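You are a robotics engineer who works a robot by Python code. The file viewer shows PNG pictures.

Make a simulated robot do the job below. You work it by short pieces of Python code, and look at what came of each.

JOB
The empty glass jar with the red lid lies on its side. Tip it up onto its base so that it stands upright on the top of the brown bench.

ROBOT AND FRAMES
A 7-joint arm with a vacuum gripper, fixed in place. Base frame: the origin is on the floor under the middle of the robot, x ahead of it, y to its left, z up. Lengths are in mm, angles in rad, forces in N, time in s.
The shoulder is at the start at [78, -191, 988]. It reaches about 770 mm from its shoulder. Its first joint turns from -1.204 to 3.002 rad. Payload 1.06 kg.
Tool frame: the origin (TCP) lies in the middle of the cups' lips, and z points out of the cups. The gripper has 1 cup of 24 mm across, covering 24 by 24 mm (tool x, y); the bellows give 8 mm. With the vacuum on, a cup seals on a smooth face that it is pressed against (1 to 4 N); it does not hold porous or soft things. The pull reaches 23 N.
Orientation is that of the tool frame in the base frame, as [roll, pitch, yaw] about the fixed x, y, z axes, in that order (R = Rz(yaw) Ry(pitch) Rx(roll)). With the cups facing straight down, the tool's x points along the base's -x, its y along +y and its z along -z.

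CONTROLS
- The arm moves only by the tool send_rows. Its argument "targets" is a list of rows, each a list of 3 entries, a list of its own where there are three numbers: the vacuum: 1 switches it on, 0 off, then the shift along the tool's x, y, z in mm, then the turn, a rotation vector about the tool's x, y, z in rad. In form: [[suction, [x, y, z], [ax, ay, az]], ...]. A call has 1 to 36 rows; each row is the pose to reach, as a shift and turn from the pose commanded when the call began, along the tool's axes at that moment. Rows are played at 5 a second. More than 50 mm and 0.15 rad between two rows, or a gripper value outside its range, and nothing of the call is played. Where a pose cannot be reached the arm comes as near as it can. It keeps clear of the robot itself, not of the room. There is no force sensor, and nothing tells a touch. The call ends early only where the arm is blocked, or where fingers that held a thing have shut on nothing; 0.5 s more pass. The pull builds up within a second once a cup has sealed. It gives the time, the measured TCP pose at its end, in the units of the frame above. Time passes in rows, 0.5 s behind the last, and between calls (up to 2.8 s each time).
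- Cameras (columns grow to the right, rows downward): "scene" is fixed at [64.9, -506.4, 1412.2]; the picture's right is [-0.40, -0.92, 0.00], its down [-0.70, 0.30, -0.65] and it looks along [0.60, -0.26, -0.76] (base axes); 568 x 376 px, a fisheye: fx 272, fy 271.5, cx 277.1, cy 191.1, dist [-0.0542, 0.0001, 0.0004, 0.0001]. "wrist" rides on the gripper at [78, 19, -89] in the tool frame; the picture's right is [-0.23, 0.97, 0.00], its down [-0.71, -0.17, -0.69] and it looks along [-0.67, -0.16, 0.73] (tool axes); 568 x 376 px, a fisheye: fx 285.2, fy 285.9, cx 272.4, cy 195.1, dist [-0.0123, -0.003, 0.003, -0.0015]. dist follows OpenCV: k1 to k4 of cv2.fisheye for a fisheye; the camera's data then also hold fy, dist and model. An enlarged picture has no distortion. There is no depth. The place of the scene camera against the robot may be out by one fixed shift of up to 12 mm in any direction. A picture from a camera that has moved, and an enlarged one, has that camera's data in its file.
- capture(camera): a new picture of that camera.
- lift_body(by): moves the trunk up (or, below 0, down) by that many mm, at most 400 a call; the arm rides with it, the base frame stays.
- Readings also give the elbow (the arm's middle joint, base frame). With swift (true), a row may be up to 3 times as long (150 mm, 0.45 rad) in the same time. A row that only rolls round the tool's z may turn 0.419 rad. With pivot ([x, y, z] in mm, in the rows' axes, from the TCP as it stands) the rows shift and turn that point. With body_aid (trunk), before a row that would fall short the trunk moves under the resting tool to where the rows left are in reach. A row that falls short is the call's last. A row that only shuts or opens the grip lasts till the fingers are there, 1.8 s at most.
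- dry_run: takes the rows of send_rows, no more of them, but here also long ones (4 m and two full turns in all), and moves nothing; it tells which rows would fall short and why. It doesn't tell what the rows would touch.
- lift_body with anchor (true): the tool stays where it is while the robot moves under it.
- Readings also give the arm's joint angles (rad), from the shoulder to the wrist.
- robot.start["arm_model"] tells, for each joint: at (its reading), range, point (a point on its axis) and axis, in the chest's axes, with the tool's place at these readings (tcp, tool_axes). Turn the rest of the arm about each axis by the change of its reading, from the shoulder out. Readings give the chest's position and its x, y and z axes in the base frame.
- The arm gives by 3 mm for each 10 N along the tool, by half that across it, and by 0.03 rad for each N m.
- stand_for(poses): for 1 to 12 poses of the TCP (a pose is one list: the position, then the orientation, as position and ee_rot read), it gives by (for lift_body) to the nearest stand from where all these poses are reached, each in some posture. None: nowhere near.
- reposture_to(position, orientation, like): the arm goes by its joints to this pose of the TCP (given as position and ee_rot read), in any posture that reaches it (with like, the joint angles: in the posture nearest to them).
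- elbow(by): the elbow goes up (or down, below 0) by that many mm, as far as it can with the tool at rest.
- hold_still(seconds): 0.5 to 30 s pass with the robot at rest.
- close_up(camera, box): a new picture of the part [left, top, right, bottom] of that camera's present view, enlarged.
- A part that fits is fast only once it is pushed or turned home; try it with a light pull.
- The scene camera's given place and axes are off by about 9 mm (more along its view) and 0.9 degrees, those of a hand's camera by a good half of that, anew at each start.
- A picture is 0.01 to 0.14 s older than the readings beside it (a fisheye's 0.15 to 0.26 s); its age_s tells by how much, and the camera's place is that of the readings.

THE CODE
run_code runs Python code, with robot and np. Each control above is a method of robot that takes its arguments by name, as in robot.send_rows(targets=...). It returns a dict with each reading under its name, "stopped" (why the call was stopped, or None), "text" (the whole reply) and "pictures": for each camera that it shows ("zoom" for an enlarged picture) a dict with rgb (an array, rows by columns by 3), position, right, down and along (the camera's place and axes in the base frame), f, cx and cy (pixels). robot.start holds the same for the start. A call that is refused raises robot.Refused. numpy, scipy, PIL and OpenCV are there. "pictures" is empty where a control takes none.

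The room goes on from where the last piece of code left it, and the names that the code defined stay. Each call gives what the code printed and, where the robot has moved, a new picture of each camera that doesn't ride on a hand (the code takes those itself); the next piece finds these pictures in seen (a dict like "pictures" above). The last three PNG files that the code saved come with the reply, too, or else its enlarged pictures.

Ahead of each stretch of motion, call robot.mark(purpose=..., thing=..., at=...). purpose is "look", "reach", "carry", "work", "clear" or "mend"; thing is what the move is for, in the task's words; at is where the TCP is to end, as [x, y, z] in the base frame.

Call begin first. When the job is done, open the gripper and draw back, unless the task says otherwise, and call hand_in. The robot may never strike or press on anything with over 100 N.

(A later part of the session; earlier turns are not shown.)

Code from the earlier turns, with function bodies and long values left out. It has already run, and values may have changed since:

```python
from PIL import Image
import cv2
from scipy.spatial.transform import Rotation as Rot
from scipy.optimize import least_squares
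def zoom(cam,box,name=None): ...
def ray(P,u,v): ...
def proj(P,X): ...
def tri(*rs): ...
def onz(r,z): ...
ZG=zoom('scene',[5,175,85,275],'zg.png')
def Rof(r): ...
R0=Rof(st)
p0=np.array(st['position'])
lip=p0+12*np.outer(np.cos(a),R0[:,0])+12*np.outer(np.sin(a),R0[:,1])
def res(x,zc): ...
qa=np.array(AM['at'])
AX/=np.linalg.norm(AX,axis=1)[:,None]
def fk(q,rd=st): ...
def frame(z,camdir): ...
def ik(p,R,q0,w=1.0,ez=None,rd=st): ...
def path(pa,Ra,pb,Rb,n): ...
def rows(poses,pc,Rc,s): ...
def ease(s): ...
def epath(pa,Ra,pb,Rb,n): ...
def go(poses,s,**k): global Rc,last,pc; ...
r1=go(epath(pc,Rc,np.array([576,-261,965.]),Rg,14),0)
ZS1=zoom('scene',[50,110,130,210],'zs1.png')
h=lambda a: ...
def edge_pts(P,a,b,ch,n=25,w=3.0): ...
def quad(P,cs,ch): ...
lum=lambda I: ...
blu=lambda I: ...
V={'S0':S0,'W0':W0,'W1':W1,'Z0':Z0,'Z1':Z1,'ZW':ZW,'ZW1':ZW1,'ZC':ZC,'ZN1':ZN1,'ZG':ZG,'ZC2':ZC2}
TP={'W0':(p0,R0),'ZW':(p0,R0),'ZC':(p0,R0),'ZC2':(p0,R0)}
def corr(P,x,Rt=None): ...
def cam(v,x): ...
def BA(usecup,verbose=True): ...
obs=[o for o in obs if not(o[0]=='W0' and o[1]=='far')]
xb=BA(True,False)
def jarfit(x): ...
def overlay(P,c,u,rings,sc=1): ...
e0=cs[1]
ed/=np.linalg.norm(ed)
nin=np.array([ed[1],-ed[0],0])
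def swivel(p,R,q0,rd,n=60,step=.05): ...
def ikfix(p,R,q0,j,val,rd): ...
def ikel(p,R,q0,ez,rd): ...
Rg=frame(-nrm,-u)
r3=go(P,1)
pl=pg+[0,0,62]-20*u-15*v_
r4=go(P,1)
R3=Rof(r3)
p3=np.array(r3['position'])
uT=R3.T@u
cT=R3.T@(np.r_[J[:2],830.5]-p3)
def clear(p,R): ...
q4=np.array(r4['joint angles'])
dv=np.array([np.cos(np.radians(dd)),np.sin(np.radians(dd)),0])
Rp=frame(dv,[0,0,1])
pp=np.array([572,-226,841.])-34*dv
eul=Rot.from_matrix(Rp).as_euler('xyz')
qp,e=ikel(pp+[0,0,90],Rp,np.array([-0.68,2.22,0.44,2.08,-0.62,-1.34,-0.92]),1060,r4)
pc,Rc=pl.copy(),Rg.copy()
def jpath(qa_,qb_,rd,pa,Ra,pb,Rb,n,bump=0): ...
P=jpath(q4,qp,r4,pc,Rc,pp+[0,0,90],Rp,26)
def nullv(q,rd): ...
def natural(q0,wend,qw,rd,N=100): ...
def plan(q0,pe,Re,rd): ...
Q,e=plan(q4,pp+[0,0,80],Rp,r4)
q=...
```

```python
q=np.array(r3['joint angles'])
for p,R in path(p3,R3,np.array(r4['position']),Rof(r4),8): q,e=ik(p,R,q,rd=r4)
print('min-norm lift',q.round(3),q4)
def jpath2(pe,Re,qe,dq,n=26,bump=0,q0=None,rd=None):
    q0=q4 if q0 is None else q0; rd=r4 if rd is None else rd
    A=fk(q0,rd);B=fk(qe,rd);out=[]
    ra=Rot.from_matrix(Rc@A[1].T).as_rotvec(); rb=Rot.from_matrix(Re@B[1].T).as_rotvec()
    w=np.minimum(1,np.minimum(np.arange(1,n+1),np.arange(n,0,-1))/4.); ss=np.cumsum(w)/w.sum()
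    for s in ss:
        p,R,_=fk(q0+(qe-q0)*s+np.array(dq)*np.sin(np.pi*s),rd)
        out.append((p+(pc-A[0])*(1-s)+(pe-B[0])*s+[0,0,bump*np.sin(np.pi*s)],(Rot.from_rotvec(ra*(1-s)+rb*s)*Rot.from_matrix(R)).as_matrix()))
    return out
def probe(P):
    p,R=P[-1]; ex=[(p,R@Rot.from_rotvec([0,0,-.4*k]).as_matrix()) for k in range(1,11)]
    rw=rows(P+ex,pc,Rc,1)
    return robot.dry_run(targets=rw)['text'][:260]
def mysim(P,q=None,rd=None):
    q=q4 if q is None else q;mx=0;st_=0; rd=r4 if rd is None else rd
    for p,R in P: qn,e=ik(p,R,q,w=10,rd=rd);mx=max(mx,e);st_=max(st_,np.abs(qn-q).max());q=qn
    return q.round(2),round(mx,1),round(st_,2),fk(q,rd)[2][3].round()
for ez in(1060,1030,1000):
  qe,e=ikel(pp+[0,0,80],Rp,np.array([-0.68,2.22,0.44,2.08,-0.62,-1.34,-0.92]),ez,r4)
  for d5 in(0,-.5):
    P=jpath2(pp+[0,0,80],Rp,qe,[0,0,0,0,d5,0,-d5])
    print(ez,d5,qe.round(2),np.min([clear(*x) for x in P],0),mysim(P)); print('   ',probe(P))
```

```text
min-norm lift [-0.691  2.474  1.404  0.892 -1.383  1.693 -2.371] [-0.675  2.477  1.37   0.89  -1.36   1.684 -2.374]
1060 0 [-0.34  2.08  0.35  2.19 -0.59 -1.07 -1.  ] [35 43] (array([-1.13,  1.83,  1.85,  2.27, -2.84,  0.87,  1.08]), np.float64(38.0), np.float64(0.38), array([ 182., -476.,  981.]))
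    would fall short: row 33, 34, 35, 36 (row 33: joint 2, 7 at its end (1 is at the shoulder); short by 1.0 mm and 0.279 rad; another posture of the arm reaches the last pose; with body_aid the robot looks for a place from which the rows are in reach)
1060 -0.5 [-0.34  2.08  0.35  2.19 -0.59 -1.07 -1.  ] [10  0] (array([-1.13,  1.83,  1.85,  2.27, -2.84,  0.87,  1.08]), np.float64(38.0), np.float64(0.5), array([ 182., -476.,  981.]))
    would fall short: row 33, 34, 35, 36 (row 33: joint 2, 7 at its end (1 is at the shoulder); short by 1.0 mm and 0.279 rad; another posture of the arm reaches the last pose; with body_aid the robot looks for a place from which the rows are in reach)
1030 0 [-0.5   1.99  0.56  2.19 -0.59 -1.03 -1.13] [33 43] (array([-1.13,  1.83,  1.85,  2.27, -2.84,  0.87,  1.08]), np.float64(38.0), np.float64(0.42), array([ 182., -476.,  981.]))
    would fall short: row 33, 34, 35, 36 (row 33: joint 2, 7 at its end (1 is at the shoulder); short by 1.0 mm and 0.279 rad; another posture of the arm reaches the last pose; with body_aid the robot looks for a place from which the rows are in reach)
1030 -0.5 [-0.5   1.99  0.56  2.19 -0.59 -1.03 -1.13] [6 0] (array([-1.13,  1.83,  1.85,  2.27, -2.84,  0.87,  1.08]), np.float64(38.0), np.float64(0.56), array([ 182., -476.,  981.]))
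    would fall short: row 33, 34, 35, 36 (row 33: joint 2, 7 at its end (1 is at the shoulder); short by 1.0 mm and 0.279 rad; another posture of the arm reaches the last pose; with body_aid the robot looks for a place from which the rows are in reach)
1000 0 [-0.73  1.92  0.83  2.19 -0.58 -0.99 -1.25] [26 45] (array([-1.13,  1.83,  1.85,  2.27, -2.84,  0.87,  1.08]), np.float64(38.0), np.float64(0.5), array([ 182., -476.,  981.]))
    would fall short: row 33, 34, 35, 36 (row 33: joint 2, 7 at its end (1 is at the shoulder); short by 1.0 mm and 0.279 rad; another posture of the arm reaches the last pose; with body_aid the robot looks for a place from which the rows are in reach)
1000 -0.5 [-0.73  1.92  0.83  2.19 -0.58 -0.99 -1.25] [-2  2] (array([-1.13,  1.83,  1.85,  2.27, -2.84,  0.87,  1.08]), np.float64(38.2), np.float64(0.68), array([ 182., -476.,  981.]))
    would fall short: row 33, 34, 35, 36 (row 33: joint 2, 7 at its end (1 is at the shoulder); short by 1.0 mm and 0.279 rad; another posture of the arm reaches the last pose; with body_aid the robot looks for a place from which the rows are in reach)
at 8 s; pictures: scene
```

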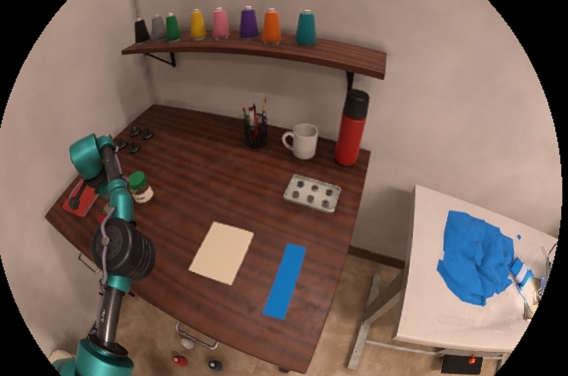

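```python
qe,e=ikel(pp+[0,0,90],Rp,np.array([-0.68,2.22,0.44,2.08,-0.62,-1.34,-0.92]),1030,r4)
qm=q4+(qe-q4)*.48; pm,Rm,_=fk(qm,r4); Rm=Rot.from_matrix(Rm).as_matrix()
P=jpath2(pm+[0,0,10],Rm,qm,np.zeros(7),n=13)
print(qm.round(2),np.min([clear(*x) for x in P],0),mysim(P))
d=robot.dry_run(targets=rows(P,pc,Rc,1)); print(d['text'])
r5=go(P,1); print(pc,Rot.from_matrix(Rof(r5)@Rc.T).as_rotvec())
W5=robot.capture(camera='wrist')['pictures']['wrist']; Image.fromarray(W5['rgb']).resize((1136,752),Image.LANCZOS).save('w5.png')
ZS5=zoom('scene',[65,145,165,245],'zs5.png')
```

```text
[-0.58  2.23  0.99  1.52 -0.97  0.39 -1.79] [44 44] (array([-0.93,  2.19,  1.58,  1.48, -1.37,  0.67, -1.61]), np.float64(0.1), np.float64(0.1), array([ 276., -420.,  998.]))
every row is in reach
time: 11.5
position: [617.4, -160.6, 917.3]
ee_rot: [2.19, -0.15, 2.134]
joint angles: [-0.857, 2.19, 1.475, 1.489, -1.312, 0.63, -1.618]
elbow: [276.0, -421.1, 1008.1]
joints allow a turn about the tool's z of: [6.283, -1.396]
trunk travel left (down, up): [-280.0, 212.0]
chest position: [62.2, -0.4, 997.6]
chest axes: [[0.8282, 0.0, -0.5605], [0.0, 1.0, 0.0], [0.5605, 0.0, 0.8282]]
[ 617.79149325 -161.08655212  916.95469268] [0.00029763 0.00176883 0.00111301]
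3.31 times; it has an f, cx and cy of its own (568, 568, 3) 900.0 965.4 265.2 [ 0.5995 -0.259  -0.7574]
at 11 s; pictures: scene, w5.png, zs5.png
```

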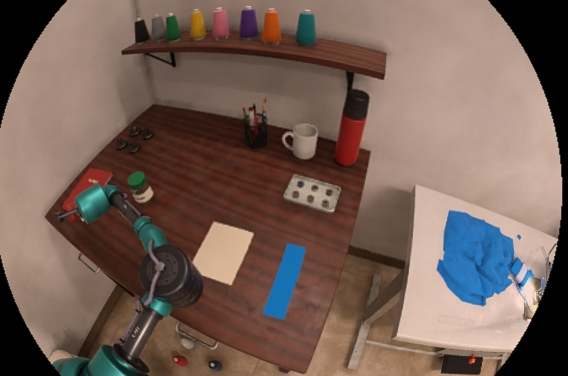

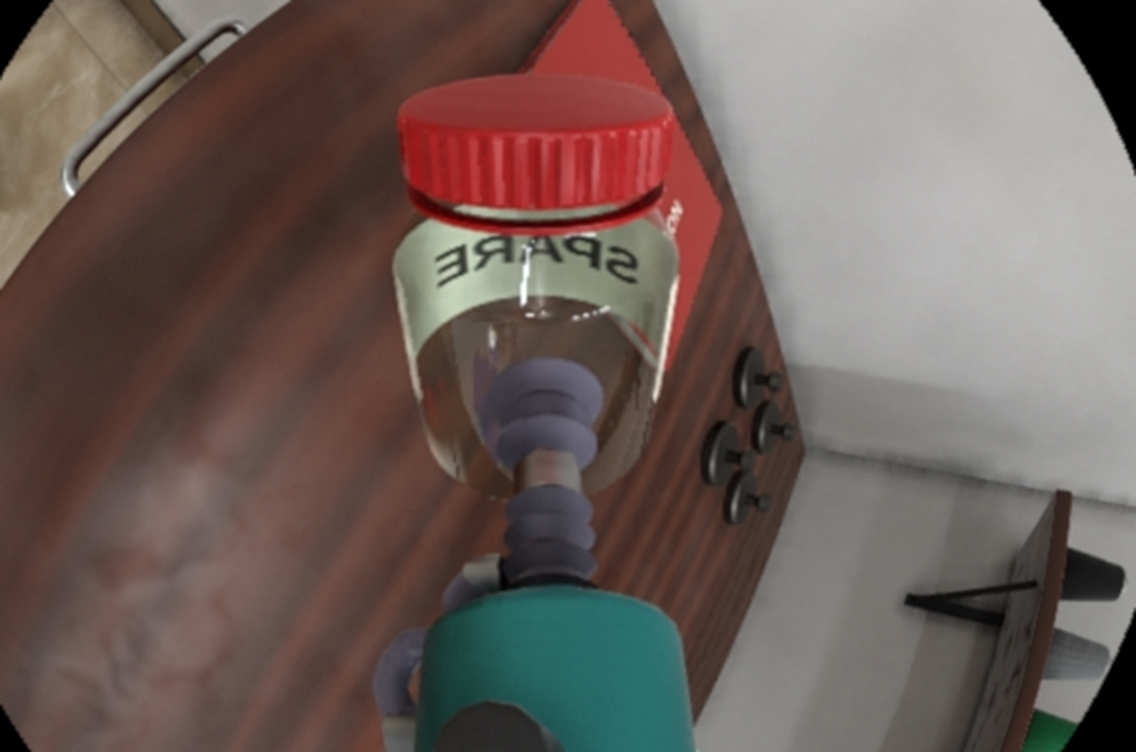

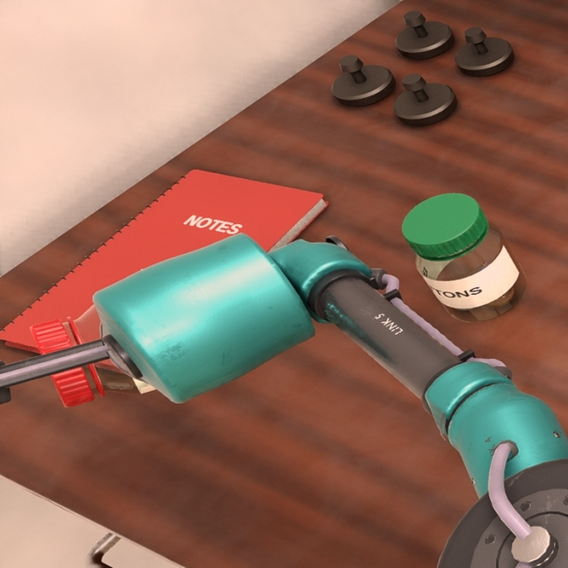

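```python
q5=np.array(r5['joint angles'])
def mysim2(P,q,rd,w,verbose=False):
    mx=0;st_=0
    for p,R in P:
        qn,e=ik(p,R,q,w=np.array(w),rd=rd);mx=max(mx,e);st_=max(st_,np.abs(qn-q).max());q=qn
        if verbose: print(q.round(2),round(e,1),p.round(),clear(p,R),fk(q,rd)[2][3].round())
    return q.round(2).tolist(),round(float(mx),1),round(float(st_),2),round(fk(q,rd)[2][3][2])
for ez in(1010,980):
  qe,e=ikel(pp+[0,0,70],Rp,np.array([-0.68,2.22,0.44,2.08,-0.62,-1.34,-0.92]),ez,r5)
  for d5,d6 in((0,0),(-.2,-.2),(.2,0)):
    P=jpath2(pp+[0,0,70],Rp,qe,[0,0,0,0,d5,d6,-d5],n=17,q0=q5,rd=r5)
    print(ez,d5,d6,qe.round(2),round(e,1),np.min([clear(*x) for x in P],0),round(max(Rot.from_matrix(P[i][1]@P[i-1][1].T).magnitude() for i in range(1,len(P))),3))
    for w in([10]*7,[3]*7,[12,12,12,12,9,9,9]): print('    ',mysim2(P,q5,r5,w))
```

```text
1010 0 0 [-0.62  1.95  0.68  2.19 -0.6  -1.02 -1.17] 0.0 [54 95] 0.124
     ([-1.13, 1.83, 1.84, 2.27, -2.84, 0.87, 1.08], 42.1, 0.51, 978)
     ([-1.13, 1.83, 1.84, 2.27, -2.84, 0.87, 1.08], 42.1, 0.47, 978)
     ([-1.13, 1.83, 1.84, 2.27, -2.84, 0.87, 1.08], 42.1, 0.5, 978)
1010 -0.2 -0.2 [-0.62  1.95  0.68  2.19 -0.6  -1.02 -1.17] 0.0 [55 95] 0.131
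     ([-1.02, 1.88, 1.13, 2.19, -0.59, -0.96, -1.34], 2.4, 0.21, 969)
     ([-1.13, 1.83, 1.84, 2.27, -2.84, 0.87, 1.08], 46.3, 0.69, 978)
     ([-1.03, 1.88, 1.15, 2.19, -0.59, -0.96, -1.35], 2.5, 0.26, 968)
1010 0.2 0 [-0.62  1.95  0.68  2.19 -0.6  -1.02 -1.17] 0.0 [54 95] 0.122
     ([-1.13, 1.83, 1.84, 2.27, -2.84, 0.87, 1.08], 42.1, 0.45, 978)
     ([-1.13, 1.83, 1.84, 2.27, -2.84, 0.87, 1.08], 42.1, 0.5, 978)
     ([-1.13, 1.83, 1.84, 2.27, -2.84, 0.87, 1.08], 42.1, 0.47, 978)
980 0 0 [-0.9   1.9   0.99  2.19 -0.59 -0.98 -1.3 ] 0.0 [53 95] 0.122
     ([-0.91, 1.9, 1.01, 2.19, -0.59, -0.97, -1.3], 1.7, 0.2, 979)
     ([-0.89, 1.9, 0.99, 2.19, -0.59, -0.98, -1.29], 0.2, 0.24, 981)
     ([-0.95, 1.89, 1.05, 2.19, -0.59, -0.97, -1.31], 1.8, 0.18, 976)
980 -0.2 -0.2 [-0.9   1.9   0.99  2.19 -0.59 -0.98 -1.3 ] 0.0 [54 95] 0.136
     ([-1.11, 1.88, 1.23, 2.19, -0.58, -0.95, -1.37], 1.5, 0.16, 962)
     ([-1.08, 1.88, 1.2, 2.19, -0.58, -0.95, -1.36], 0.4, 0.43, 964)
     ([-1.1, 1.88, 1.22, 2.19, -0.58, -0.95, -1.37], 1.4, 0.16, 962)
980 0.2 0 [-0.9   1.9   0.99  2.19 -0.59 -0.98 -1.3 ] 0.0 [54 95] 0.119
     ([-0.84, 1.91, 0.92, 2.19, -0.6, -0.98, -1.27], 1.7, 0.25, 986)
     ([-1.13, 1.83, 1.84, 2.27, -2.84, 0.87, 1.08], 42.1, 0.55, 978)
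     ([-0.88, 1.9, 0.98, 2.19, -0.59, -0.98, -1.29], 1.8, 0.22, 982)
at 11 s; pictures: none, as the robot has not moved
```

```python
cand={}
for jc in((572,-226),(556,-246)):
  ppp=np.array([*jc,841.])-34*dv
  for ez in(985,970,955):
    qe,e=ikel(ppp+[0,0,35],Rp,np.array([-0.68,2.22,0.44,2.08,-0.62,-1.34,-0.92]),ez,r5)
    P=jpath2(ppp+[0,0,35],Rp,qe,np.zeros(7),n=16,q0=q5,rd=r5); cand[jc,ez]=P
    print(jc,ez,qe.round(2),round(e,1),np.min([clear(*x) for x in P],0),round(max(Rot.from_matrix(P[i][1]@P[i-1][1].T).magnitude() for i in range(1,len(P))),3))
    PP=P+epath(ppp+[0,0,35],Rp,ppp,Rp,4)
    for w in([10]*7,[3]*7,[12,12,12,12,9,9,9]): print('    ',mysim2(PP,q5,r5,w))
    print('    ',robot.dry_run(targets=rows(PP,pc,Rc,1))['text'])
```

```text
(572, -226) 985 [-0.84  1.96  0.81  2.12 -0.7  -1.04 -1.14] 0.0 [34 95] 0.131
     ([-1.07, 1.97, 0.97, 2.05, -0.79, -1.04, -1.12], 2.1, 0.2, 957)
     ([-1.13, 1.84, 1.72, 2.2, -2.84, 0.79, 1.08], 80.3, 0.61, 974)
     ([-1.07, 1.97, 0.97, 2.05, -0.79, -1.04, -1.12], 2.3, 0.23, 957)
     every row is in reach
(572, -226) 970 [-0.98  1.93  0.97  2.12 -0.7  -1.01 -1.2 ] 0.0 [34 95] 0.13
     ([-1.13, 1.96, 1.04, 2.05, -0.8, -1.03, -1.15], 1.5, 0.18, 951)
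     ([-1.13, 1.84, 1.72, 2.2, -2.84, 0.79, 1.08], 80.3, 0.64, 974)
     ([-1.13, 1.96, 1.04, 2.05, -0.8, -1.03, -1.15], 1.6, 0.18, 951)
     every row is in reach
(572, -226) 955 [-1.13  1.91  1.15  2.12 -0.7  -0.98 -1.26] 0.0 [34 95] 0.128
     ([-1.13, 1.96, 1.04, 2.05, -0.8, -1.03, -1.15], 1.1, 0.16, 951)
     ([-1.13, 1.96, 1.04, 2.05, -0.8, -1.03, -1.15], 0.1, 0.16, 951)
     ([-1.13, 1.96, 1.04, 2.05, -0.8, -1.03, -1.15], 1.0, 0.16, 951)
     every row is in reach
(556, -246) 985 [-0.79  1.86  0.76  2.15 -0.77 -0.99 -1.12] 0.0 [34 95] 0.133
     ([-1.05, 1.88, 0.93, 2.08, -0.86, -1.0, -1.09], 2.1, 0.25, 961)
     ([-1.13, 1.74, 1.71, 2.24, -2.84, 0.73, 1.08], 79.2, 0.65, 978)
     ([-1.06, 1.88, 0.95, 2.08, -0.86, -1.0, -1.09], 2.2, 0.31, 960)
     every row is in reach
(556, -246) 970 [-0.97  1.83  0.96  2.15 -0.76 -0.95 -1.18] 0.0 [34 95] 0.131
     ([-1.13, 1.87, 1.03, 2.08, -0.86, -0.98, -1.11], 1.4, 0.18, 954)
     ([-1.1, 1.87, 1.0, 2.08, -0.86, -0.99, -1.1], 0.2, 0.18, 957)
     ([-1.13, 1.87, 1.03, 2.08, -0.86, -0.98, -1.11], 1.4, 0.19, 954)
     every row is in reach
(556, -246) 955 [-1.15  1.82  1.16  2.15 -0.76 -0.93 -1.23] 0.8 [34 95] 0.129
     ([-1.13, 1.87, 1.03, 2.08, -0.86, -0.98, -1.11], 1.0, 0.16, 954)
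     ([-1.13, 1.87, 1.03, 2.08, -0.86, -0.98, -1.11], 0.1, 0.16, 954)
     ([-1.13, 1.87, 1.03, 2.08, -0.86, -0.98, -1.11], 0.9, 0.15, 954)
     every row is in reach
at 11 s; pictures: scene
```

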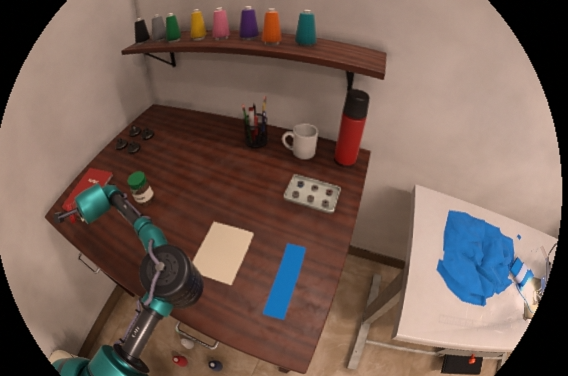

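```python
pp=np.array([556,-246,841.])-34*dv
robot.mark(purpose='carry',thing='glass jar with the red lid',at=pp.round().tolist())
r6=go(cand[(556,-246),970],1); print(pc,Rot.from_matrix(Rof(r6)@Rc.T).as_rotvec())
W6=robot.capture(camera='wrist')['pictures']['wrist']; Image.fromarray(W6['rgb']).resize((1136,752),Image.LANCZOS).save('w6.png')
ZW6=zoom('wrist',[172,35,372,235],'zw6.png')
ZS6=zoom('scene',[65,165,165,265],'zs6.png')
```

```text
time: 15.0
position: [521.3, -247.5, 878.4]
ee_rot: [1.571, -1.333, 1.659]
joint angles: [-0.846, 1.861, 0.808, 2.152, -0.764, -0.984, -1.14]
elbow: [184.8, -475.0, 983.1]
joints allow a turn about the tool's z of: [4.189, -2.443]
trunk travel left (down, up): [-280.0, 212.0]
chest position: [61.5, -0.2, 1000.7]
chest axes: [[0.8294, 0.0, -0.5587], [0.0, 1.0, 0.0001], [0.5587, 0.0, 0.8294]]
[ 522.12938026 -248.96329525  876.        ] [0.00113151 0.00014781 0.00113512]
2.39 times; it has an f, cx and cy of its own (568, 568, 3) 682.8 285.1 460.5 [ 0.7255  0.0636 -0.6854]
3.20 times; it has an f, cx and cy of its own (568, 568, 3) 869.1 953.0 173.8 [ 0.5995 -0.259  -0.7574]
at 15 s; pictures: scene, w6.png, zw6.png, zs6.png
```

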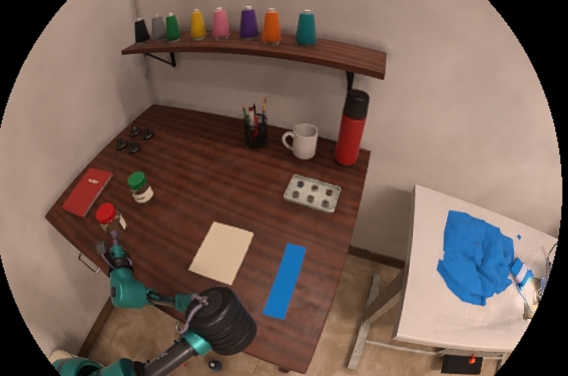

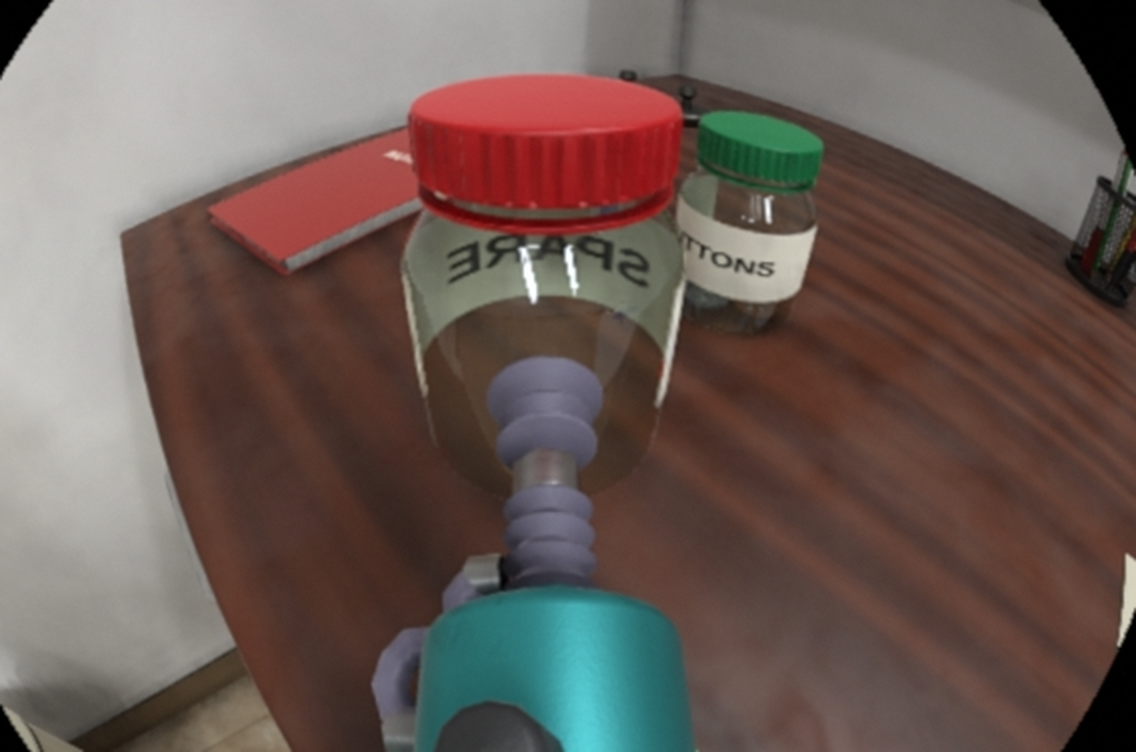

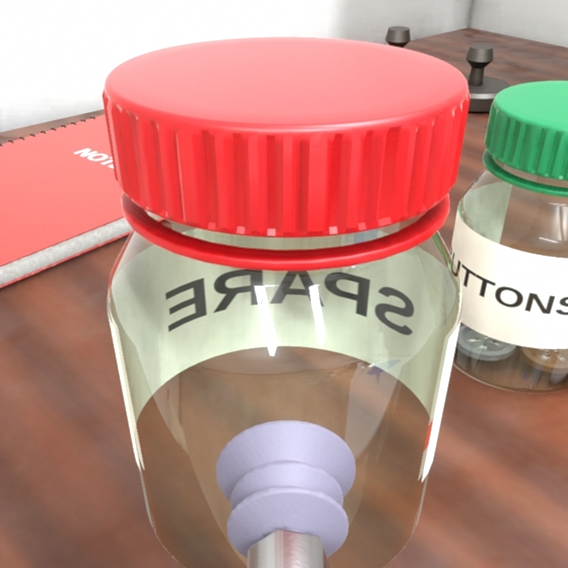

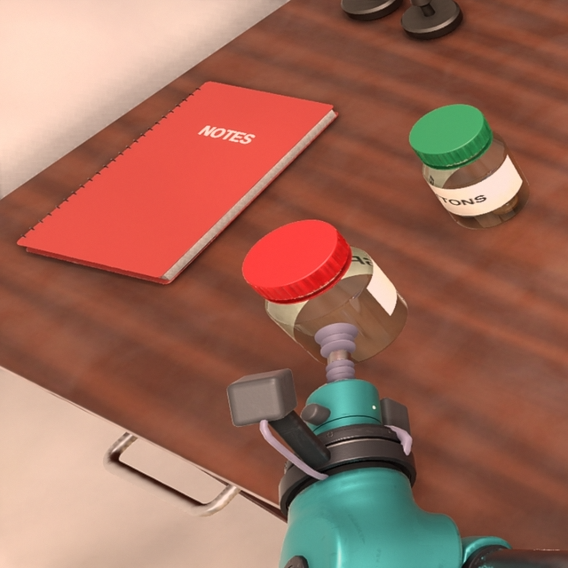

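```python
ZW6b=zoom('wrist',[190,140,354,270],'zw6b.png')
ZS6b=zoom('scene',[88,198,150,285],'zs6b.png')
p6,R6=np.array(r6['position']),Rof(r6)
V.update(ZW6=ZW6,ZW6b=ZW6b,W6=W6,ZS6=ZS6,ZS6b=ZS6b)
for k in('ZW6','ZW6b','W6'): TP[k]=(p6,R6)
obs+=[('W6','corner',h((122,234)),.8),('W6','far',h((678,74)),.8),('W6','gl',h((761,133)),.8),('ZS6','gl',(447,129),1.5)]
xc=BA(True)
c6=p6+R6@cT;u6=R6@uT
def ov2(P,items):
    Q=dict(P)
    for c,uu,rg in items: Q['rgb']=overlay(Q,c,uu,rg)
    return Q['rgb']
Image.fromarray(np.hstack([ov2(cam('ZW6b',xc),[(c6,u6,[(93,34.3),(97,31)])]),ov2(cam('ZS6b',xc),[(c6,u6,[(0,27),(93,34.3),(97,31)]),(p6,R6[:,2],[(0,12),(-60,20),(-100,36),(-125,40)])])])).save('ov.png')
```

```text
3.28 times; it has an f, cx and cy of its own (568, 568, 3) 935.3 285.1 248.4 [ 0.7255  0.0636 -0.6854]
4.81 times; it has an f, cx and cy of its own (568, 568, 3) 1307.2 1226.2 -36.9 [ 0.5995 -0.259  -0.7574]
cost 19.5 [ -6.936 -18.651   3.084   0.002  -0.005  -0.001   4.529  -0.269   0.115  -0.013   0.001   0.008 799.82 ] 
sd [3.659 3.482 4.147 0.006 0.006 0.003 1.274 0.496 1.624 0.003 0.001 0.003 1.756]
{'blueA': [375.9, -689.1, 799.9], 'blueB': [342.6, -728.9, 799.8], 'blueC': [189.7, -594.1, 799.7], 'blueD': [222.9, -554.5, 799.8], 'bob': [541.8, -807.3, 812.4], 'corner': [786.7, 154.2, 799.9], 'far': [1335.2, -391.2, 799.8], 'gl': [694.9, -334.2, 890.4], 'lc': [605.6, -299.4, 846.5], 'lid': [576.9, -225.2, 833.2], 'n1': [867.5, -203.9, 811.8], 'n2': [686.7, -88.9, 826.3], 'paperA': [518.0, -528.3, 799.9], 'paperB': [439.5, -622.0, 799.9], 'paperC': [318.2, -513.7, 799.7], 'paperD': [396.9, -420.5, 799.8]}
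[('W0', 'paperD', [0.2, 1.6]), ('S0', 'corner', [0.0, 2.2]), ('S0', 'far', [-1.6, 0.0]), ('W6', 'far', [1.5, -1.5])]
at 15 s; pictures: zw6b.png, zs6b.png, ov.png
```

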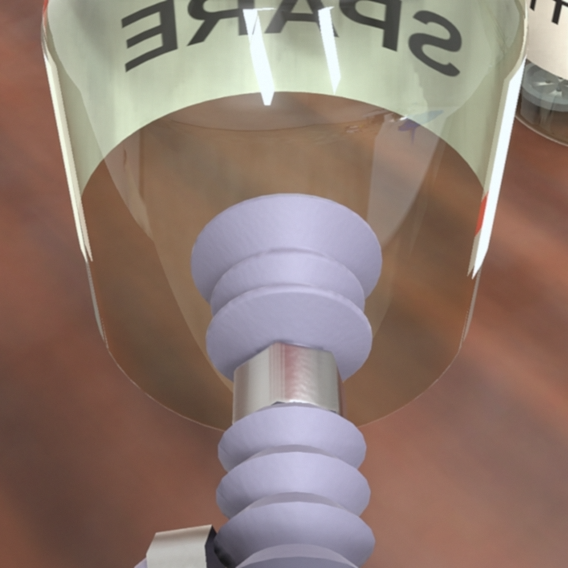

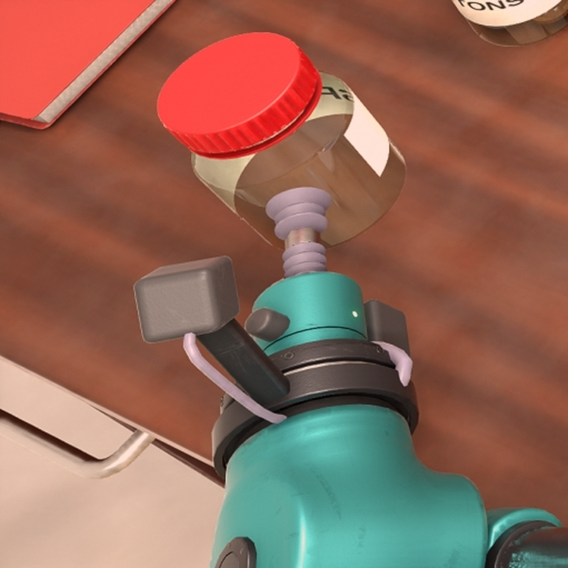

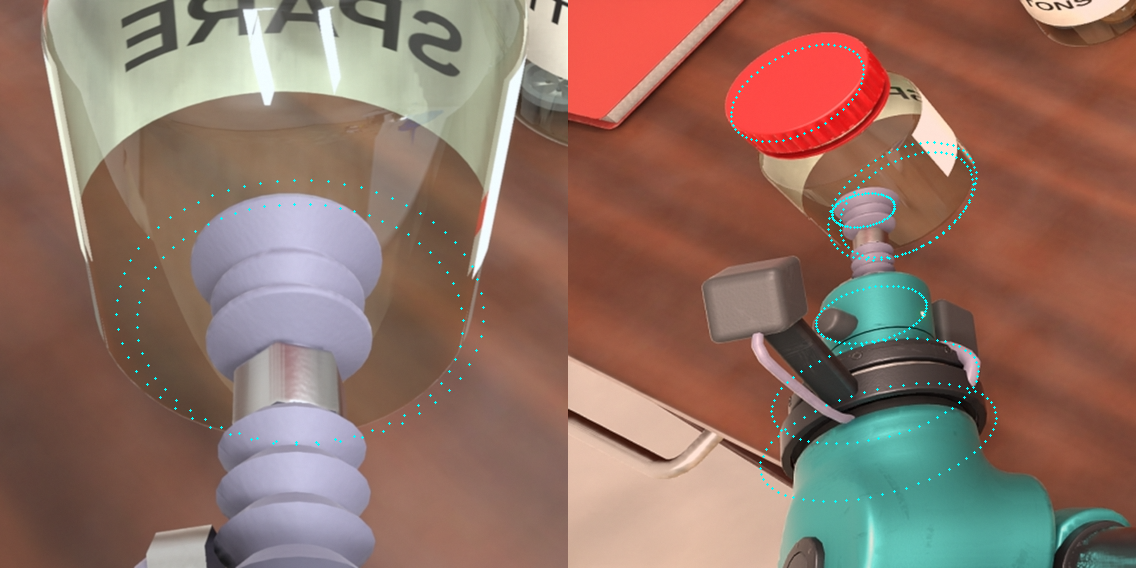

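```python
lip6=[(192,258),(200,230),(232,203),(287,193),(340,203),(372,230),(382,260),(374,290),(199,288)]
lipS=[(266,210),(275,195),(300,187),(322,189),(333,201)]
silp={'ZW6':[(108,310),(122,390),(138,470),(151,520),(463,315),(448,395),(430,478),(416,526)],'ZS6b':[(192,170),(232,210),(352,92),(388,143),(403,163)]}
basep={'ZW6b':[(110,353),(134,382),(172,410),(215,428),(365,426),(400,410),(436,382),(458,354)],'ZS6b':[(406,178),(398,197),(377,221),(352,238),(332,247),(278,248)]}
lidp={'ZW6':[(104,88),(118,66),(165,48),(230,39),(290,37),(350,41),(410,53),(452,70),(468,92)],'ZS6b':[(157,100),(166,75),(195,50),(230,36),(262,32),(288,39)]}
def fit6(x):
    def f(y):
        C={'ZW6':cam('ZW6',x),'ZW6b':cam('ZW6b',x),'ZS6b':corr(cam('ZS6b',x),np.r_[y[8:11],0,0,0])}
        c=y[:3];uu=np.array([y[3],y[4],-1]);uu/=np.linalg.norm(uu);o_=[]
        def ring(v,p,cc,ax_,r):
            o,d=ray(C[v],*p); A=np.linspace(0,2*np.pi,720);f1=np.cross(ax_,[.3,.9,.1]);f1/=np.linalg.norm(f1);f2=np.cross(ax_,f1)
            X=cc+r*np.outer(np.cos(A),f1)+r*np.outer(np.sin(A),f2); dm=np.linalg.norm(np.cross(X-o,d),axis=1).min()
            H=o+d*((cc-o)@ax_)/(d@ax_); return dm*np.sign(np.linalg.norm(H-cc)-r)
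        for v,pts in silp.items():
            for p in pts:
                o,d=ray(C[v],*p); n=np.cross(d,uu); n/=np.linalg.norm(n); o_.append(abs((c-o)@n)-y[5])
        for v,pts in basep.items(): o_+=[ring(v,p,c+y[6]*uu,uu,y[5]-.3) for p in pts]
        for v,pts in lidp.items(): o_+=[ring(v,p,c,uu,y[7]) for p in pts]
        o_+=[ring('ZS6b',p,p6,R6[:,2],12) for p in lipS]
        return np.r_[o_,y[8:11]/8]
    s=least_squares(f,[*c6,0,0,34.3,90,29,0,0,0],diff_step=None,x_scale=[1,1,1,.02,.02,1,1,1,1,1,1],jac=lambda y:np.array([(f(y+e_)-f(y-e_))/(2*np.abs(e_).sum()) for e_ in np.diag([.3,.3,.3,.005,.005,.3,.3,.3,.3,.3,.3])]).T)
    print(s.x.round(3),np.std(s.fun).round(2),'base ring z',(s.x[2]-s.x[6]).round(1),'below tcp',(p6[2]-s.x[2]+s.x[6]).round(1)); return s.x
fb=fit6(xb);fc=fit6(xc)
```

```text
[ 558.914 -242.957  930.928   -0.016    0.022   34.064   93.557   28.737    0.719    7.508   -1.218] 0.51 base ring z 837.4 below tcp 41.0
[ 557.013 -243.241  933.763   -0.024    0.018   34.458   94.375   29.092   -4.243    1.698    1.233] 0.55 base ring z 839.4 below tcp 39.0
at 15 s; pictures: none, as the robot has not moved
```

```python
ZS6c=zoom('scene',[95,250,215,350],'zs6c.png')
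V.update(ZS6c=ZS6c,ZS5=ZS5,ZS1=ZS1)
def linkR(q,rd,k):
    R=np.array(rd['chest axes']).T
    for i in range(k): R=R@Rot.from_rotvec(AX[i]*(q[i]-qa[i])).as_matrix()
    return R
def wframe(q,rd):
    p,R,pts=fk(q,rd); L=linkR(q,rd,5); return pts[5],L@AX[4],L@AX[5]
ims=[]
for v,r in(('ZS1',r1),('ZS5',r5),('ZS6c',r6)):
    q=r['joint angles']; w,a5,a6=wframe(q,r); w=np.array(r['position'])-183*Rof(r)[:,2]; print(v,w.round(),a5.round(2),a6.round(2),round((w-e0)@nin))
    C=cam(v,xc); im=C['rgb'].copy()
    for t in(0,-40,-80,-120):
        for o in range(-80,41,20):
            x=proj(C,w+t*a5+o*a6)[0]; cv2.circle(im,tuple(x.round().astype(int).tolist()),3,(255,255,0) if o==0 else (255,0,255) if o<0 else (255,255,255),-1)
    ims.append(im)
Image.fromarray(np.hstack(ims)).save('ov.png')
```

```text
2.68 times; it has an f, cx and cy of its own (568, 568, 3) 729.9 741.1 -122.4 [ 0.5995 -0.259  -0.7574]
ZS1 [ 578. -262. 1149.] [0.99 0.15 0.05] [-0.15  0.99  0.01] 139
ZS5 [ 500. -254. 1022.] [0.86 0.51 0.01] [-0.5   0.84  0.19] 78
ZS6c [ 339. -264.  878.] [ 0.49  0.7  -0.52] [-0.05  0.62  0.78] -27
at 15 s; pictures: zs6c.png, ov.png
```

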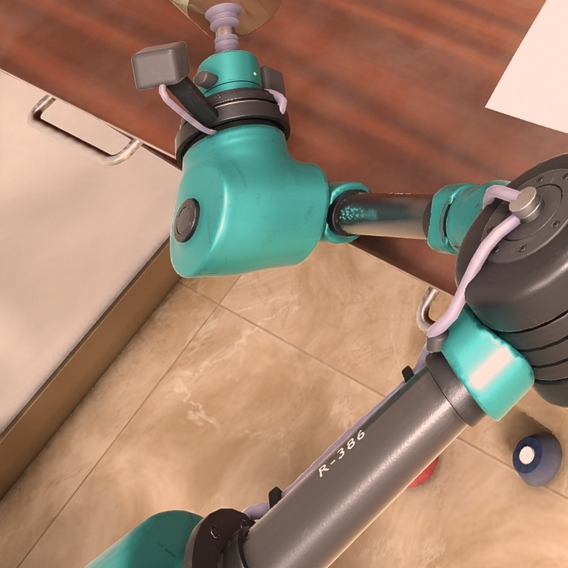

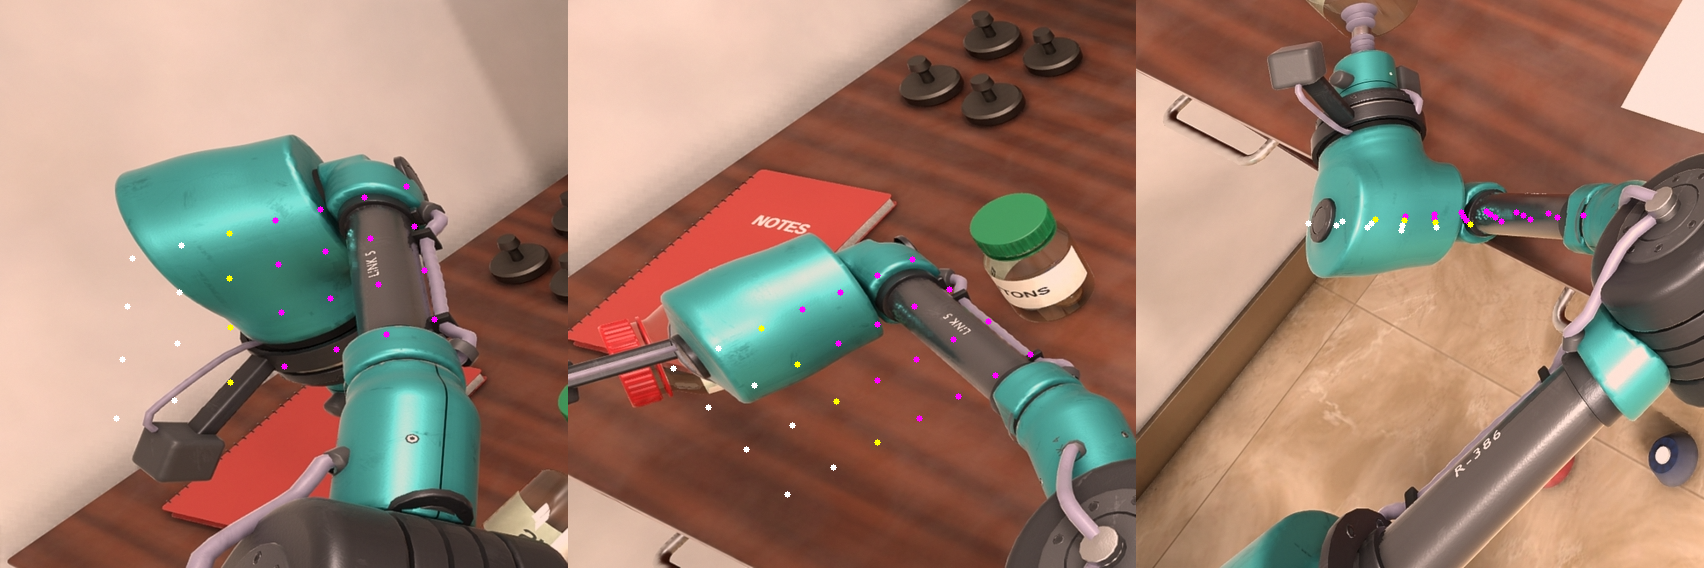

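```python
zt=799.
C=cam('ZS6c',xc); E=[onz(ray(C,*p),zt) for p in[(2,68),(170,160),(360,245),(450,296)]]; print([round((x-e0)@nin,1) for x in E])
print([round((onz(ray(cam('W6',xc),*h(p)),zt)-e0)@nin,1) for p in[(122,234),(160,430),(233,640),(290,745)]])
def ringpts(c,a,r,n=16):
    f1=np.cross(a,[.31,.2,.93]);f1/=np.linalg.norm(f1);f2=np.cross(a,f1);A=np.linspace(0,2*np.pi,n,endpoint=False)
    return c+r*np.outer(np.cos(A),f1)+r*np.outer(np.sin(A),f2)
def bd(X):
    a=-((X-e0)@nin+3);b=X[:,2]-zt
    return np.where((a<0)&(b<0),np.maximum(a,b),np.hypot(np.clip(a,0,None),np.clip(b,0,None))).min().round(1)
def armclear(q,rd):
    w,a5,a6=wframe(q,rd);p,R,pts=fk(q,rd)
    hous=np.vstack([ringpts(w+o*a6,a6,35) for o in(40,0,-25,-45)])
    br=np.vstack([ringpts(w+o*a6,a6,r) for o,r in((-50,24),(-65,24),(-80,22),(-88,15))])
    tube=np.vstack([ringpts(w+t*a5-72*a6,a5,24) for t in range(-20,-200,-15)])
    fl=np.vstack([ringpts(p+t*R[:,2],R[:,2],36) for t in(-85,-105,-125,-150)])
    return [float(bd(x)) for x in(fl,hous,br,tube)]
q6=np.array(r6['joint angles']); print('now',armclear(q6,r6))
jc0=np.array([556,-246,0.])
for al in(0,-50):
 for de in(0,-15):
  for dd in(-15,-25,-35):
    jc=jc0+al*ed+de*nin; d_=np.array([np.cos(np.radians(dd)),np.sin(np.radians(dd)),0]); R_=frame(d_,[0,0,1]); p_=jc+[0,0,840]-34*d_
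    for ez in(1000,960,920):
        q,e=ikel(p_,R_,np.array([-0.8,2.2,0.6,2.1,-0.5,-1.5,-1.1]),ez,r6)
        print(al,round((jc-e0)@nin),dd,ez,q.round(2),round(e,1),armclear(q,r6))
```

```text
[np.float64(-8.8), np.float64(-12.3), np.float64(-4.9), np.float64(-7.7)]
[np.float64(-12.9), np.float64(-11.8), np.float64(-12.6), np.float64(-11.5)]
now [43.5, 26.8, 0.7, 12.5]
0 112 -15 1000 [-0.81  2.26  0.56  2.16 -0.41 -1.65 -1.04] 0.0 [5.2, 28.0, 23.1, 10.4]
0 112 -15 960 [-1.04  2.15  0.85  2.15 -0.5  -1.59 -1.21] 0.0 [5.2, 28.1, 27.8, 6.7]
0 112 -15 920 [-1.15  2.13  0.99  2.14 -0.53 -1.56 -1.27] 6.9 [4.9, 28.1, 30.2, 3.8]
0 112 -25 1000 [-0.83  2.39  0.61  2.16 -0.18 -1.86 -1.01] 0.0 [5.1, 45.1, 46.8, 27.8]
0 112 -25 960 [-1.03  2.29  0.85  2.13 -0.31 -1.83 -1.19] 0.0 [5.1, 45.6, 50.3, 18.9]
0 112 -25 920 [-1.15  2.26  1.    2.11 -0.38 -1.8  -1.28] 5.4 [4.9, 46.8, 52.5, 13.6]
0 112 -35 1000 [-0.84  2.51  0.65  2.12  0.06 -2.01 -0.94] 3.8 [5.4, 56.5, 62.2, 40.9]
0 112 -35 960 [-1.04  2.41  0.9   2.08 -0.13 -2.01 -1.15] 2.6 [5.3, 57.3, 65.5, 27.4]
0 112 -35 920 [-1.15  2.38  1.03  2.06 -0.21 -2.   -1.25] 4.2 [5.4, 59.4, 68.2, 20.6]
0 97 -15 1000 [-0.81  2.29  0.55  2.2  -0.4  -1.72 -1.04] 0.0 [6.5, 41.4, 38.1, 20.4]
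0 97 -15 960 [-1.03  2.18  0.83  2.18 -0.49 -1.65 -1.21] 0.0 [6.5, 42.5, 42.8, 14.2]
0 97 -15 920 [-1.15  2.15  0.97  2.17 -0.53 -1.62 -1.28] 6.5 [6.2, 42.7, 45.5, 10.8]
0 97 -25 1000 [-0.83  2.43  0.6   2.19 -0.16 -1.93 -0.99] 0.0 [10.0, 59.7, 61.6, 37.2]
0 97 -25 960 [-1.02  2.33  0.83  2.16 -0.3  -1.89 -1.18] 0.0 [10.0, 60.3, 65.1, 26.1]
0 97 -25 920 [-1.15  2.29  0.99  2.15 -0.37 -1.86 -1.28] 4.9 [10.0, 61.6, 67.5, 19.2]
0 97 -35 1000 [-0.77  2.57  0.58  2.16  0.14 -2.01 -0.86] 14.2 [9.6, 64.5, 68.9, 51.5]
0 97 -35 960 [-1.12  2.39  0.99  2.09 -0.2  -2.01 -1.23] 12.7 [10.2, 65.3, 73.4, 25.9]
0 97 -35 920 [-1.15  2.39  1.03  2.08 -0.22 -2.01 -1.26] 11.0 [10.3, 66.0, 74.6, 23.8]
-50 112 -15 1000 [-0.75  2.09  0.45  2.25 -0.56 -1.62 -1.05] 0.0 [5.2, 27.9, 23.4, 11.2]
-50 112 -15 960 [-1.05  1.97  0.82  2.23 -0.63 -1.53 -1.22] 0.0 [5.2, 28.3, 28.0, 7.8]
-50 112 -15 920 [-1.15  1.95  0.93  2.23 -0.65 -1.52 -1.26] 8.9 [4.8, 28.2, 29.6, 7.4]
-50 112 -25 1000 [-0.8   2.24  0.51  2.26 -0.32 -1.87 -1.02] 0.0 [5.1, 45.2, 47.0, 27.1]
-50 112 -25 960 [-1.03  2.13  0.8   2.24 -0.44 -1.81 -1.2 ] 0.0 [5.1, 45.7, 50.6, 19.4]
-50 112 -25 920 [-1.15  2.1   0.94  2.23 -0.49 -1.79 -1.27] 6.9 [4.8, 47.0, 52.4, 15.5]
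-50 112 -35 1000 [-0.85  2.32  0.62  2.23 -0.12 -2.01 -1.  ] 8.5 [6.6, 52.9, 59.0, 35.1]
-50 112 -35 960 [-1.06  2.25  0.87  2.2  -0.26 -2.01 -1.18] 4.0 [5.6, 56.9, 64.8, 24.8]
-50 112 -35 920 [-1.15  2.23  0.97  2.19 -0.31 -2.01 -1.25] 5.5 [5.2, 58.8, 67.5, 20.5]
-50 97 -15 1000 [-0.76  2.12  0.43  2.29 -0.55 -1.69 -1.05] 0.0 [6.5, 41.3, 38.4, 20.8]
-50 97 -15 960 [-1.04  2.    0.78  2.27 -0.63 -1.6  -1.22] 0.0 [6.5, 42.4, 43.1, 16.5]
-50 97 -15 920 [-1.15  1.98  0.91  2.27 -0.65 -1.58 -1.27] 8.3 [6.0, 42.7, 45.0, 14.7]
-50 97 -25 1000 [-0.81  2.28  0.49  2.3  -0.31 -1.94 -1.  ] 0.0 [10.0, 59.8, 61.7, 36.3]
-50 97 -25 960 [-1.03  2.16  0.77  2.27 -0.43 -1.88 -1.19] 0.0 [10.0, 60.4, 65.4, 25.9]
-50 97 -25 920 [-1.15  2.13  0.92  2.26 -0.49 -1.85 -1.27] 6.4 [10.0, 61.8, 67.5, 20.9]
-50 97 -35 1000 [-0.93  2.28  0.71  2.25 -0.19 -2.01 -1.08] 18.9 [9.3, 60.2, 67.1, 35.4]
-50 97 -35 960 [-1.15  2.23  0.96  2.22 -0.33 -2.01 -1.25] 13.2 [10.5, 65.2, 73.6, 24.2]
-50 97 -35 920 [-1.15  2.23  0.96  2.22 -0.33 -2.01 -1.25] 12.7 [10.2, 65.1, 73.5, 23.9]
at 15 s; pictures: none, as the robot has not moved
```

```python
ZS6d=zoom('scene',[108,236,142,280],'zs6d.png'); V['ZS6d']=ZS6d
def boxpts(p,R,x0,x1,yy,z0,z1):
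    c=np.array([[x,y,z] for x in(x0,x1) for y in(-yy,yy) for z in(z0,z1)]); return p+c@R.T
def drawbox(im,C,X,sc,off=(0,0)):
    q=(proj(C,X)+.5-np.array(off))*sc
    for i in range(8):
        for b in(1,2,4):
            if not i&b: cv2.line(im,tuple(q[i].astype(int).tolist()),tuple(q[i|b].astype(int).tolist()),(255,255,0),1)
Cg=cam('ZG',xc); print(proj(Cg,p0))
im=cv2.resize(ZG['rgb'][0:142,150:292],None,fx=4,fy=4,interpolation=cv2.INTER_CUBIC); im0=im.copy()
drawbox(im,Cg,boxpts(p0,R0,-20,-38,10,-50,-80),4,(150,0))
for x in (proj(Cg,lip[::5])+.5-[150,0])*4: cv2.circle(im,tuple(x.astype(int).tolist()),1,(0,255,255),-1)
Cd=corr(cam('ZS6d',xc),np.r_[fc[8:11],0,0,0]); im2=ZS6d['rgb'].copy(); drawbox(im2,Cd,boxpts(p6,R6,-20,-38,10,-50,-80),1)
Image.fromarray(np.hstack([im0,im,im2])).save('ov.png')
```

```text
7.79 times; it has an f, cx and cy of its own (568, 568, 3) 2118.9 1702.2 -348.5 [ 0.5995 -0.259  -0.7574]
[[247.49069459 113.82794406]]
at 15 s; pictures: zs6d.png, ov.png
```

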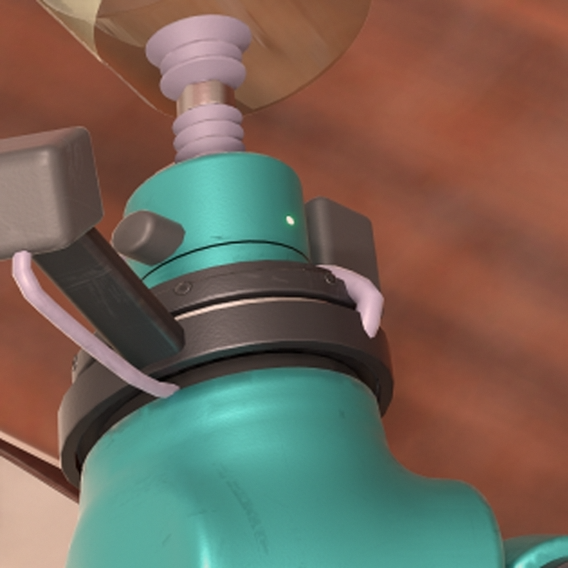

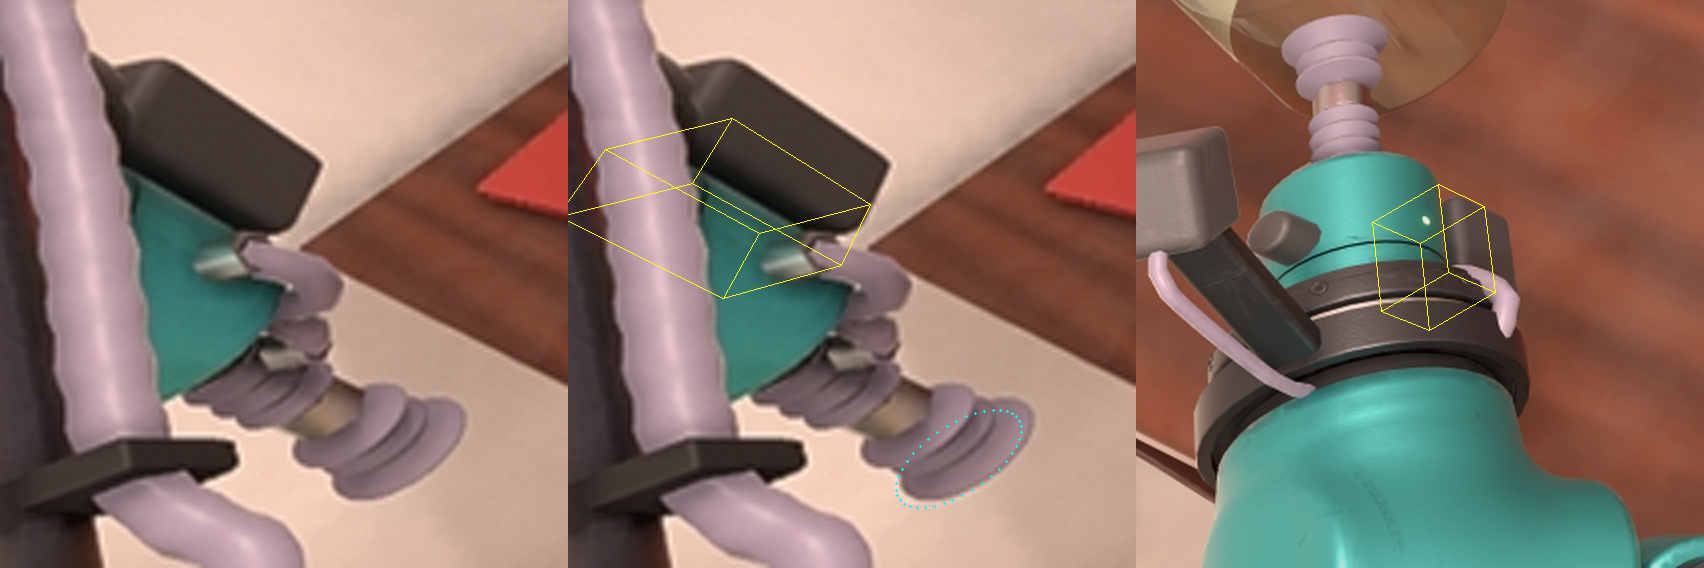

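```python
e0=e0-9*nin
def placepose(jc,dd,pit,z):
    d_=np.array([np.cos(np.radians(dd)),np.sin(np.radians(dd)),0]); t=np.radians(pit)
    return np.r_[jc[:2],z]-34*d_,frame(d_*np.cos(t)-np.array([0,0,np.sin(t)]),[0,0,1])
jc1=jc0-8*nin; print('jar from edge',(jc1-e0)@nin)
P=[];n=14
for i in range(1,n+1):
    s=i/n; a=ease(min(1,s/.7)); b=ease(min(1,s/.25)); c=ease(max(0,(s-.3)/.7))
    P.append(placepose(jc0+(jc1-jc0)*a,5-27*a,4.5*b,876+(847-876)*c))
q=q6
for p,R in P:
    q,e=ik(p,R,q,w=5,rd=r6); print(q.round(2),round(e,1),p.round(),armclear(q,r6),'box',round(boxpts(p,R,-20,-46,10,-51,-90)[:,2].min()-zt,1))
print(robot.dry_run(targets=rows(P,pc,Rc,1))['text'])
```

```text
jar from edge 113.12618081193158
[-0.84  1.86  0.81  2.16 -0.74 -0.99 -1.16] 0.0 [ 522. -248.  876.] [42.9, 25.8, 0.8, 12.5] box 30.7
[-0.84  1.88  0.8   2.19 -0.65 -1.04 -1.22] 0.0 [ 521. -247.  876.] [45.8, 33.2, 4.4, 15.7] box 32.4
[-0.84  1.92  0.8   2.23 -0.56 -1.13 -1.27] 0.0 [ 521. -244.  876.] [48.0, 40.8, 10.0, 18.6] box 33.8
[-0.85  1.97  0.81  2.25 -0.49 -1.26 -1.29] 0.0 [ 520. -241.  876.] [48.2, 45.6, 15.9, 20.2] box 34.1
[-0.87  2.03  0.82  2.27 -0.43 -1.39 -1.3 ] 0.0 [ 520. -238.  875.] [47.6, 49.2, 24.4, 24.1] box 33.5
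[-0.9   2.09  0.84  2.27 -0.38 -1.51 -1.3 ] 0.0 [ 519. -235.  873.] [45.5, 52.4, 33.3, 30.2] box 31.5
[-0.92  2.14  0.86  2.27 -0.33 -1.61 -1.29] 0.0 [ 519. -232.  870.] [42.2, 54.9, 40.3, 34.4] box 28.3
[-0.95  2.19  0.88  2.26 -0.29 -1.69 -1.28] 0.0 [ 519. -229.  866.] [38.2, 56.3, 45.8, 36.0] box 24.4
[-0.96  2.22  0.88  2.24 -0.26 -1.74 -1.27] 0.0 [ 519. -228.  862.] [33.9, 56.3, 49.0, 35.9] box 20.0
[-0.98  2.23  0.88  2.23 -0.26 -1.76 -1.26] 0.0 [ 519. -228.  858.] [29.5, 54.4, 49.3, 33.5] box 15.6
[-0.98  2.23  0.88  2.23 -0.27 -1.76 -1.25] 0.0 [ 519. -228.  853.] [25.4, 52.2, 48.7, 30.8] box 11.6
[-0.99  2.24  0.88  2.22 -0.28 -1.76 -1.24] 0.0 [ 519. -228.  850.] [22.0, 50.5, 48.4, 28.8] box 8.2
[-1.    2.24  0.87  2.21 -0.28 -1.76 -1.24] 0.0 [ 519. -228.  848.] [19.8, 49.5, 48.3, 27.5] box 5.9
[-1.    2.24  0.87  2.21 -0.28 -1.76 -1.24] 0.0 [ 519. -228.  847.] [18.9, 49.1, 48.2, 27.0] box 5.1
every row is in reach
at 15 s; pictures: scene
```

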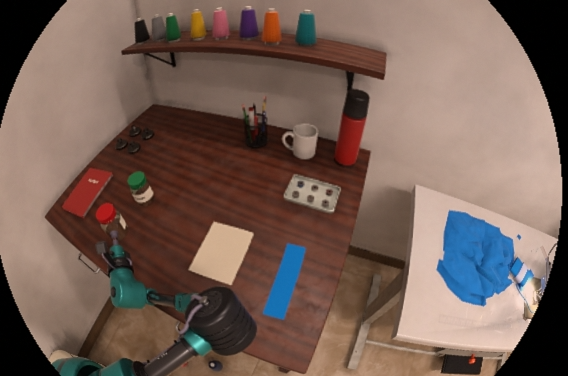

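```python
robot.mark(purpose='carry',thing='glass jar with the red lid',at=P[-1][0].round().tolist())
r7=go(P,1); print(pc,Rot.from_matrix(Rof(r7)@Rc.T).as_rotvec(),armclear(r7['joint angles'],r7))
W7=robot.capture(camera='wrist')['pictures']['wrist']; Image.fromarray(W7['rgb']).resize((1136,752),Image.LANCZOS).save('w7.png')
ZW7=zoom('wrist',[172,35,372,235]); Image.fromarray(np.hstack([ZW6['rgb'],ZW7['rgb']])).save('zw7.png')
ZS7=zoom('scene',[85,195,165,285],'zs7.png')
```

```text
time: 18.1
position: [518.8, -225.9, 846.9]
ee_rot: [1.902, -1.315, 0.869]
joint angles: [-0.932, 2.264, 0.805, 2.225, -0.246, -1.766, -1.197]
elbow: [285.7, -408.3, 978.1]
joints allow a turn about the tool's z of: [4.363, -2.269]
trunk travel left (down, up): [-280.0, 212.0]
chest position: [62.0, -0.1, 999.4]
chest axes: [[0.8288, 0.0, -0.5595], [0.0, 1.0, 0.0], [0.5595, 0.0, 0.8288]]
[ 518.86905458 -227.55680257  847.        ] [-0.0018181   0.00485838  0.00362204] [20.1, 50.1, 48.0, 30.2]
2.39 times; it has an f, cx and cy of its own (568, 568, 3) 682.8 285.1 460.5 [ 0.6214 -0.2527 -0.7417]
4.08 times; it has an f, cx and cy of its own (568, 568, 3) 1109.1 1057.7 16.3 [ 0.5995 -0.259  -0.7574]
at 18 s; pictures: scene, w7.png, zw7.png, zs7.png
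```

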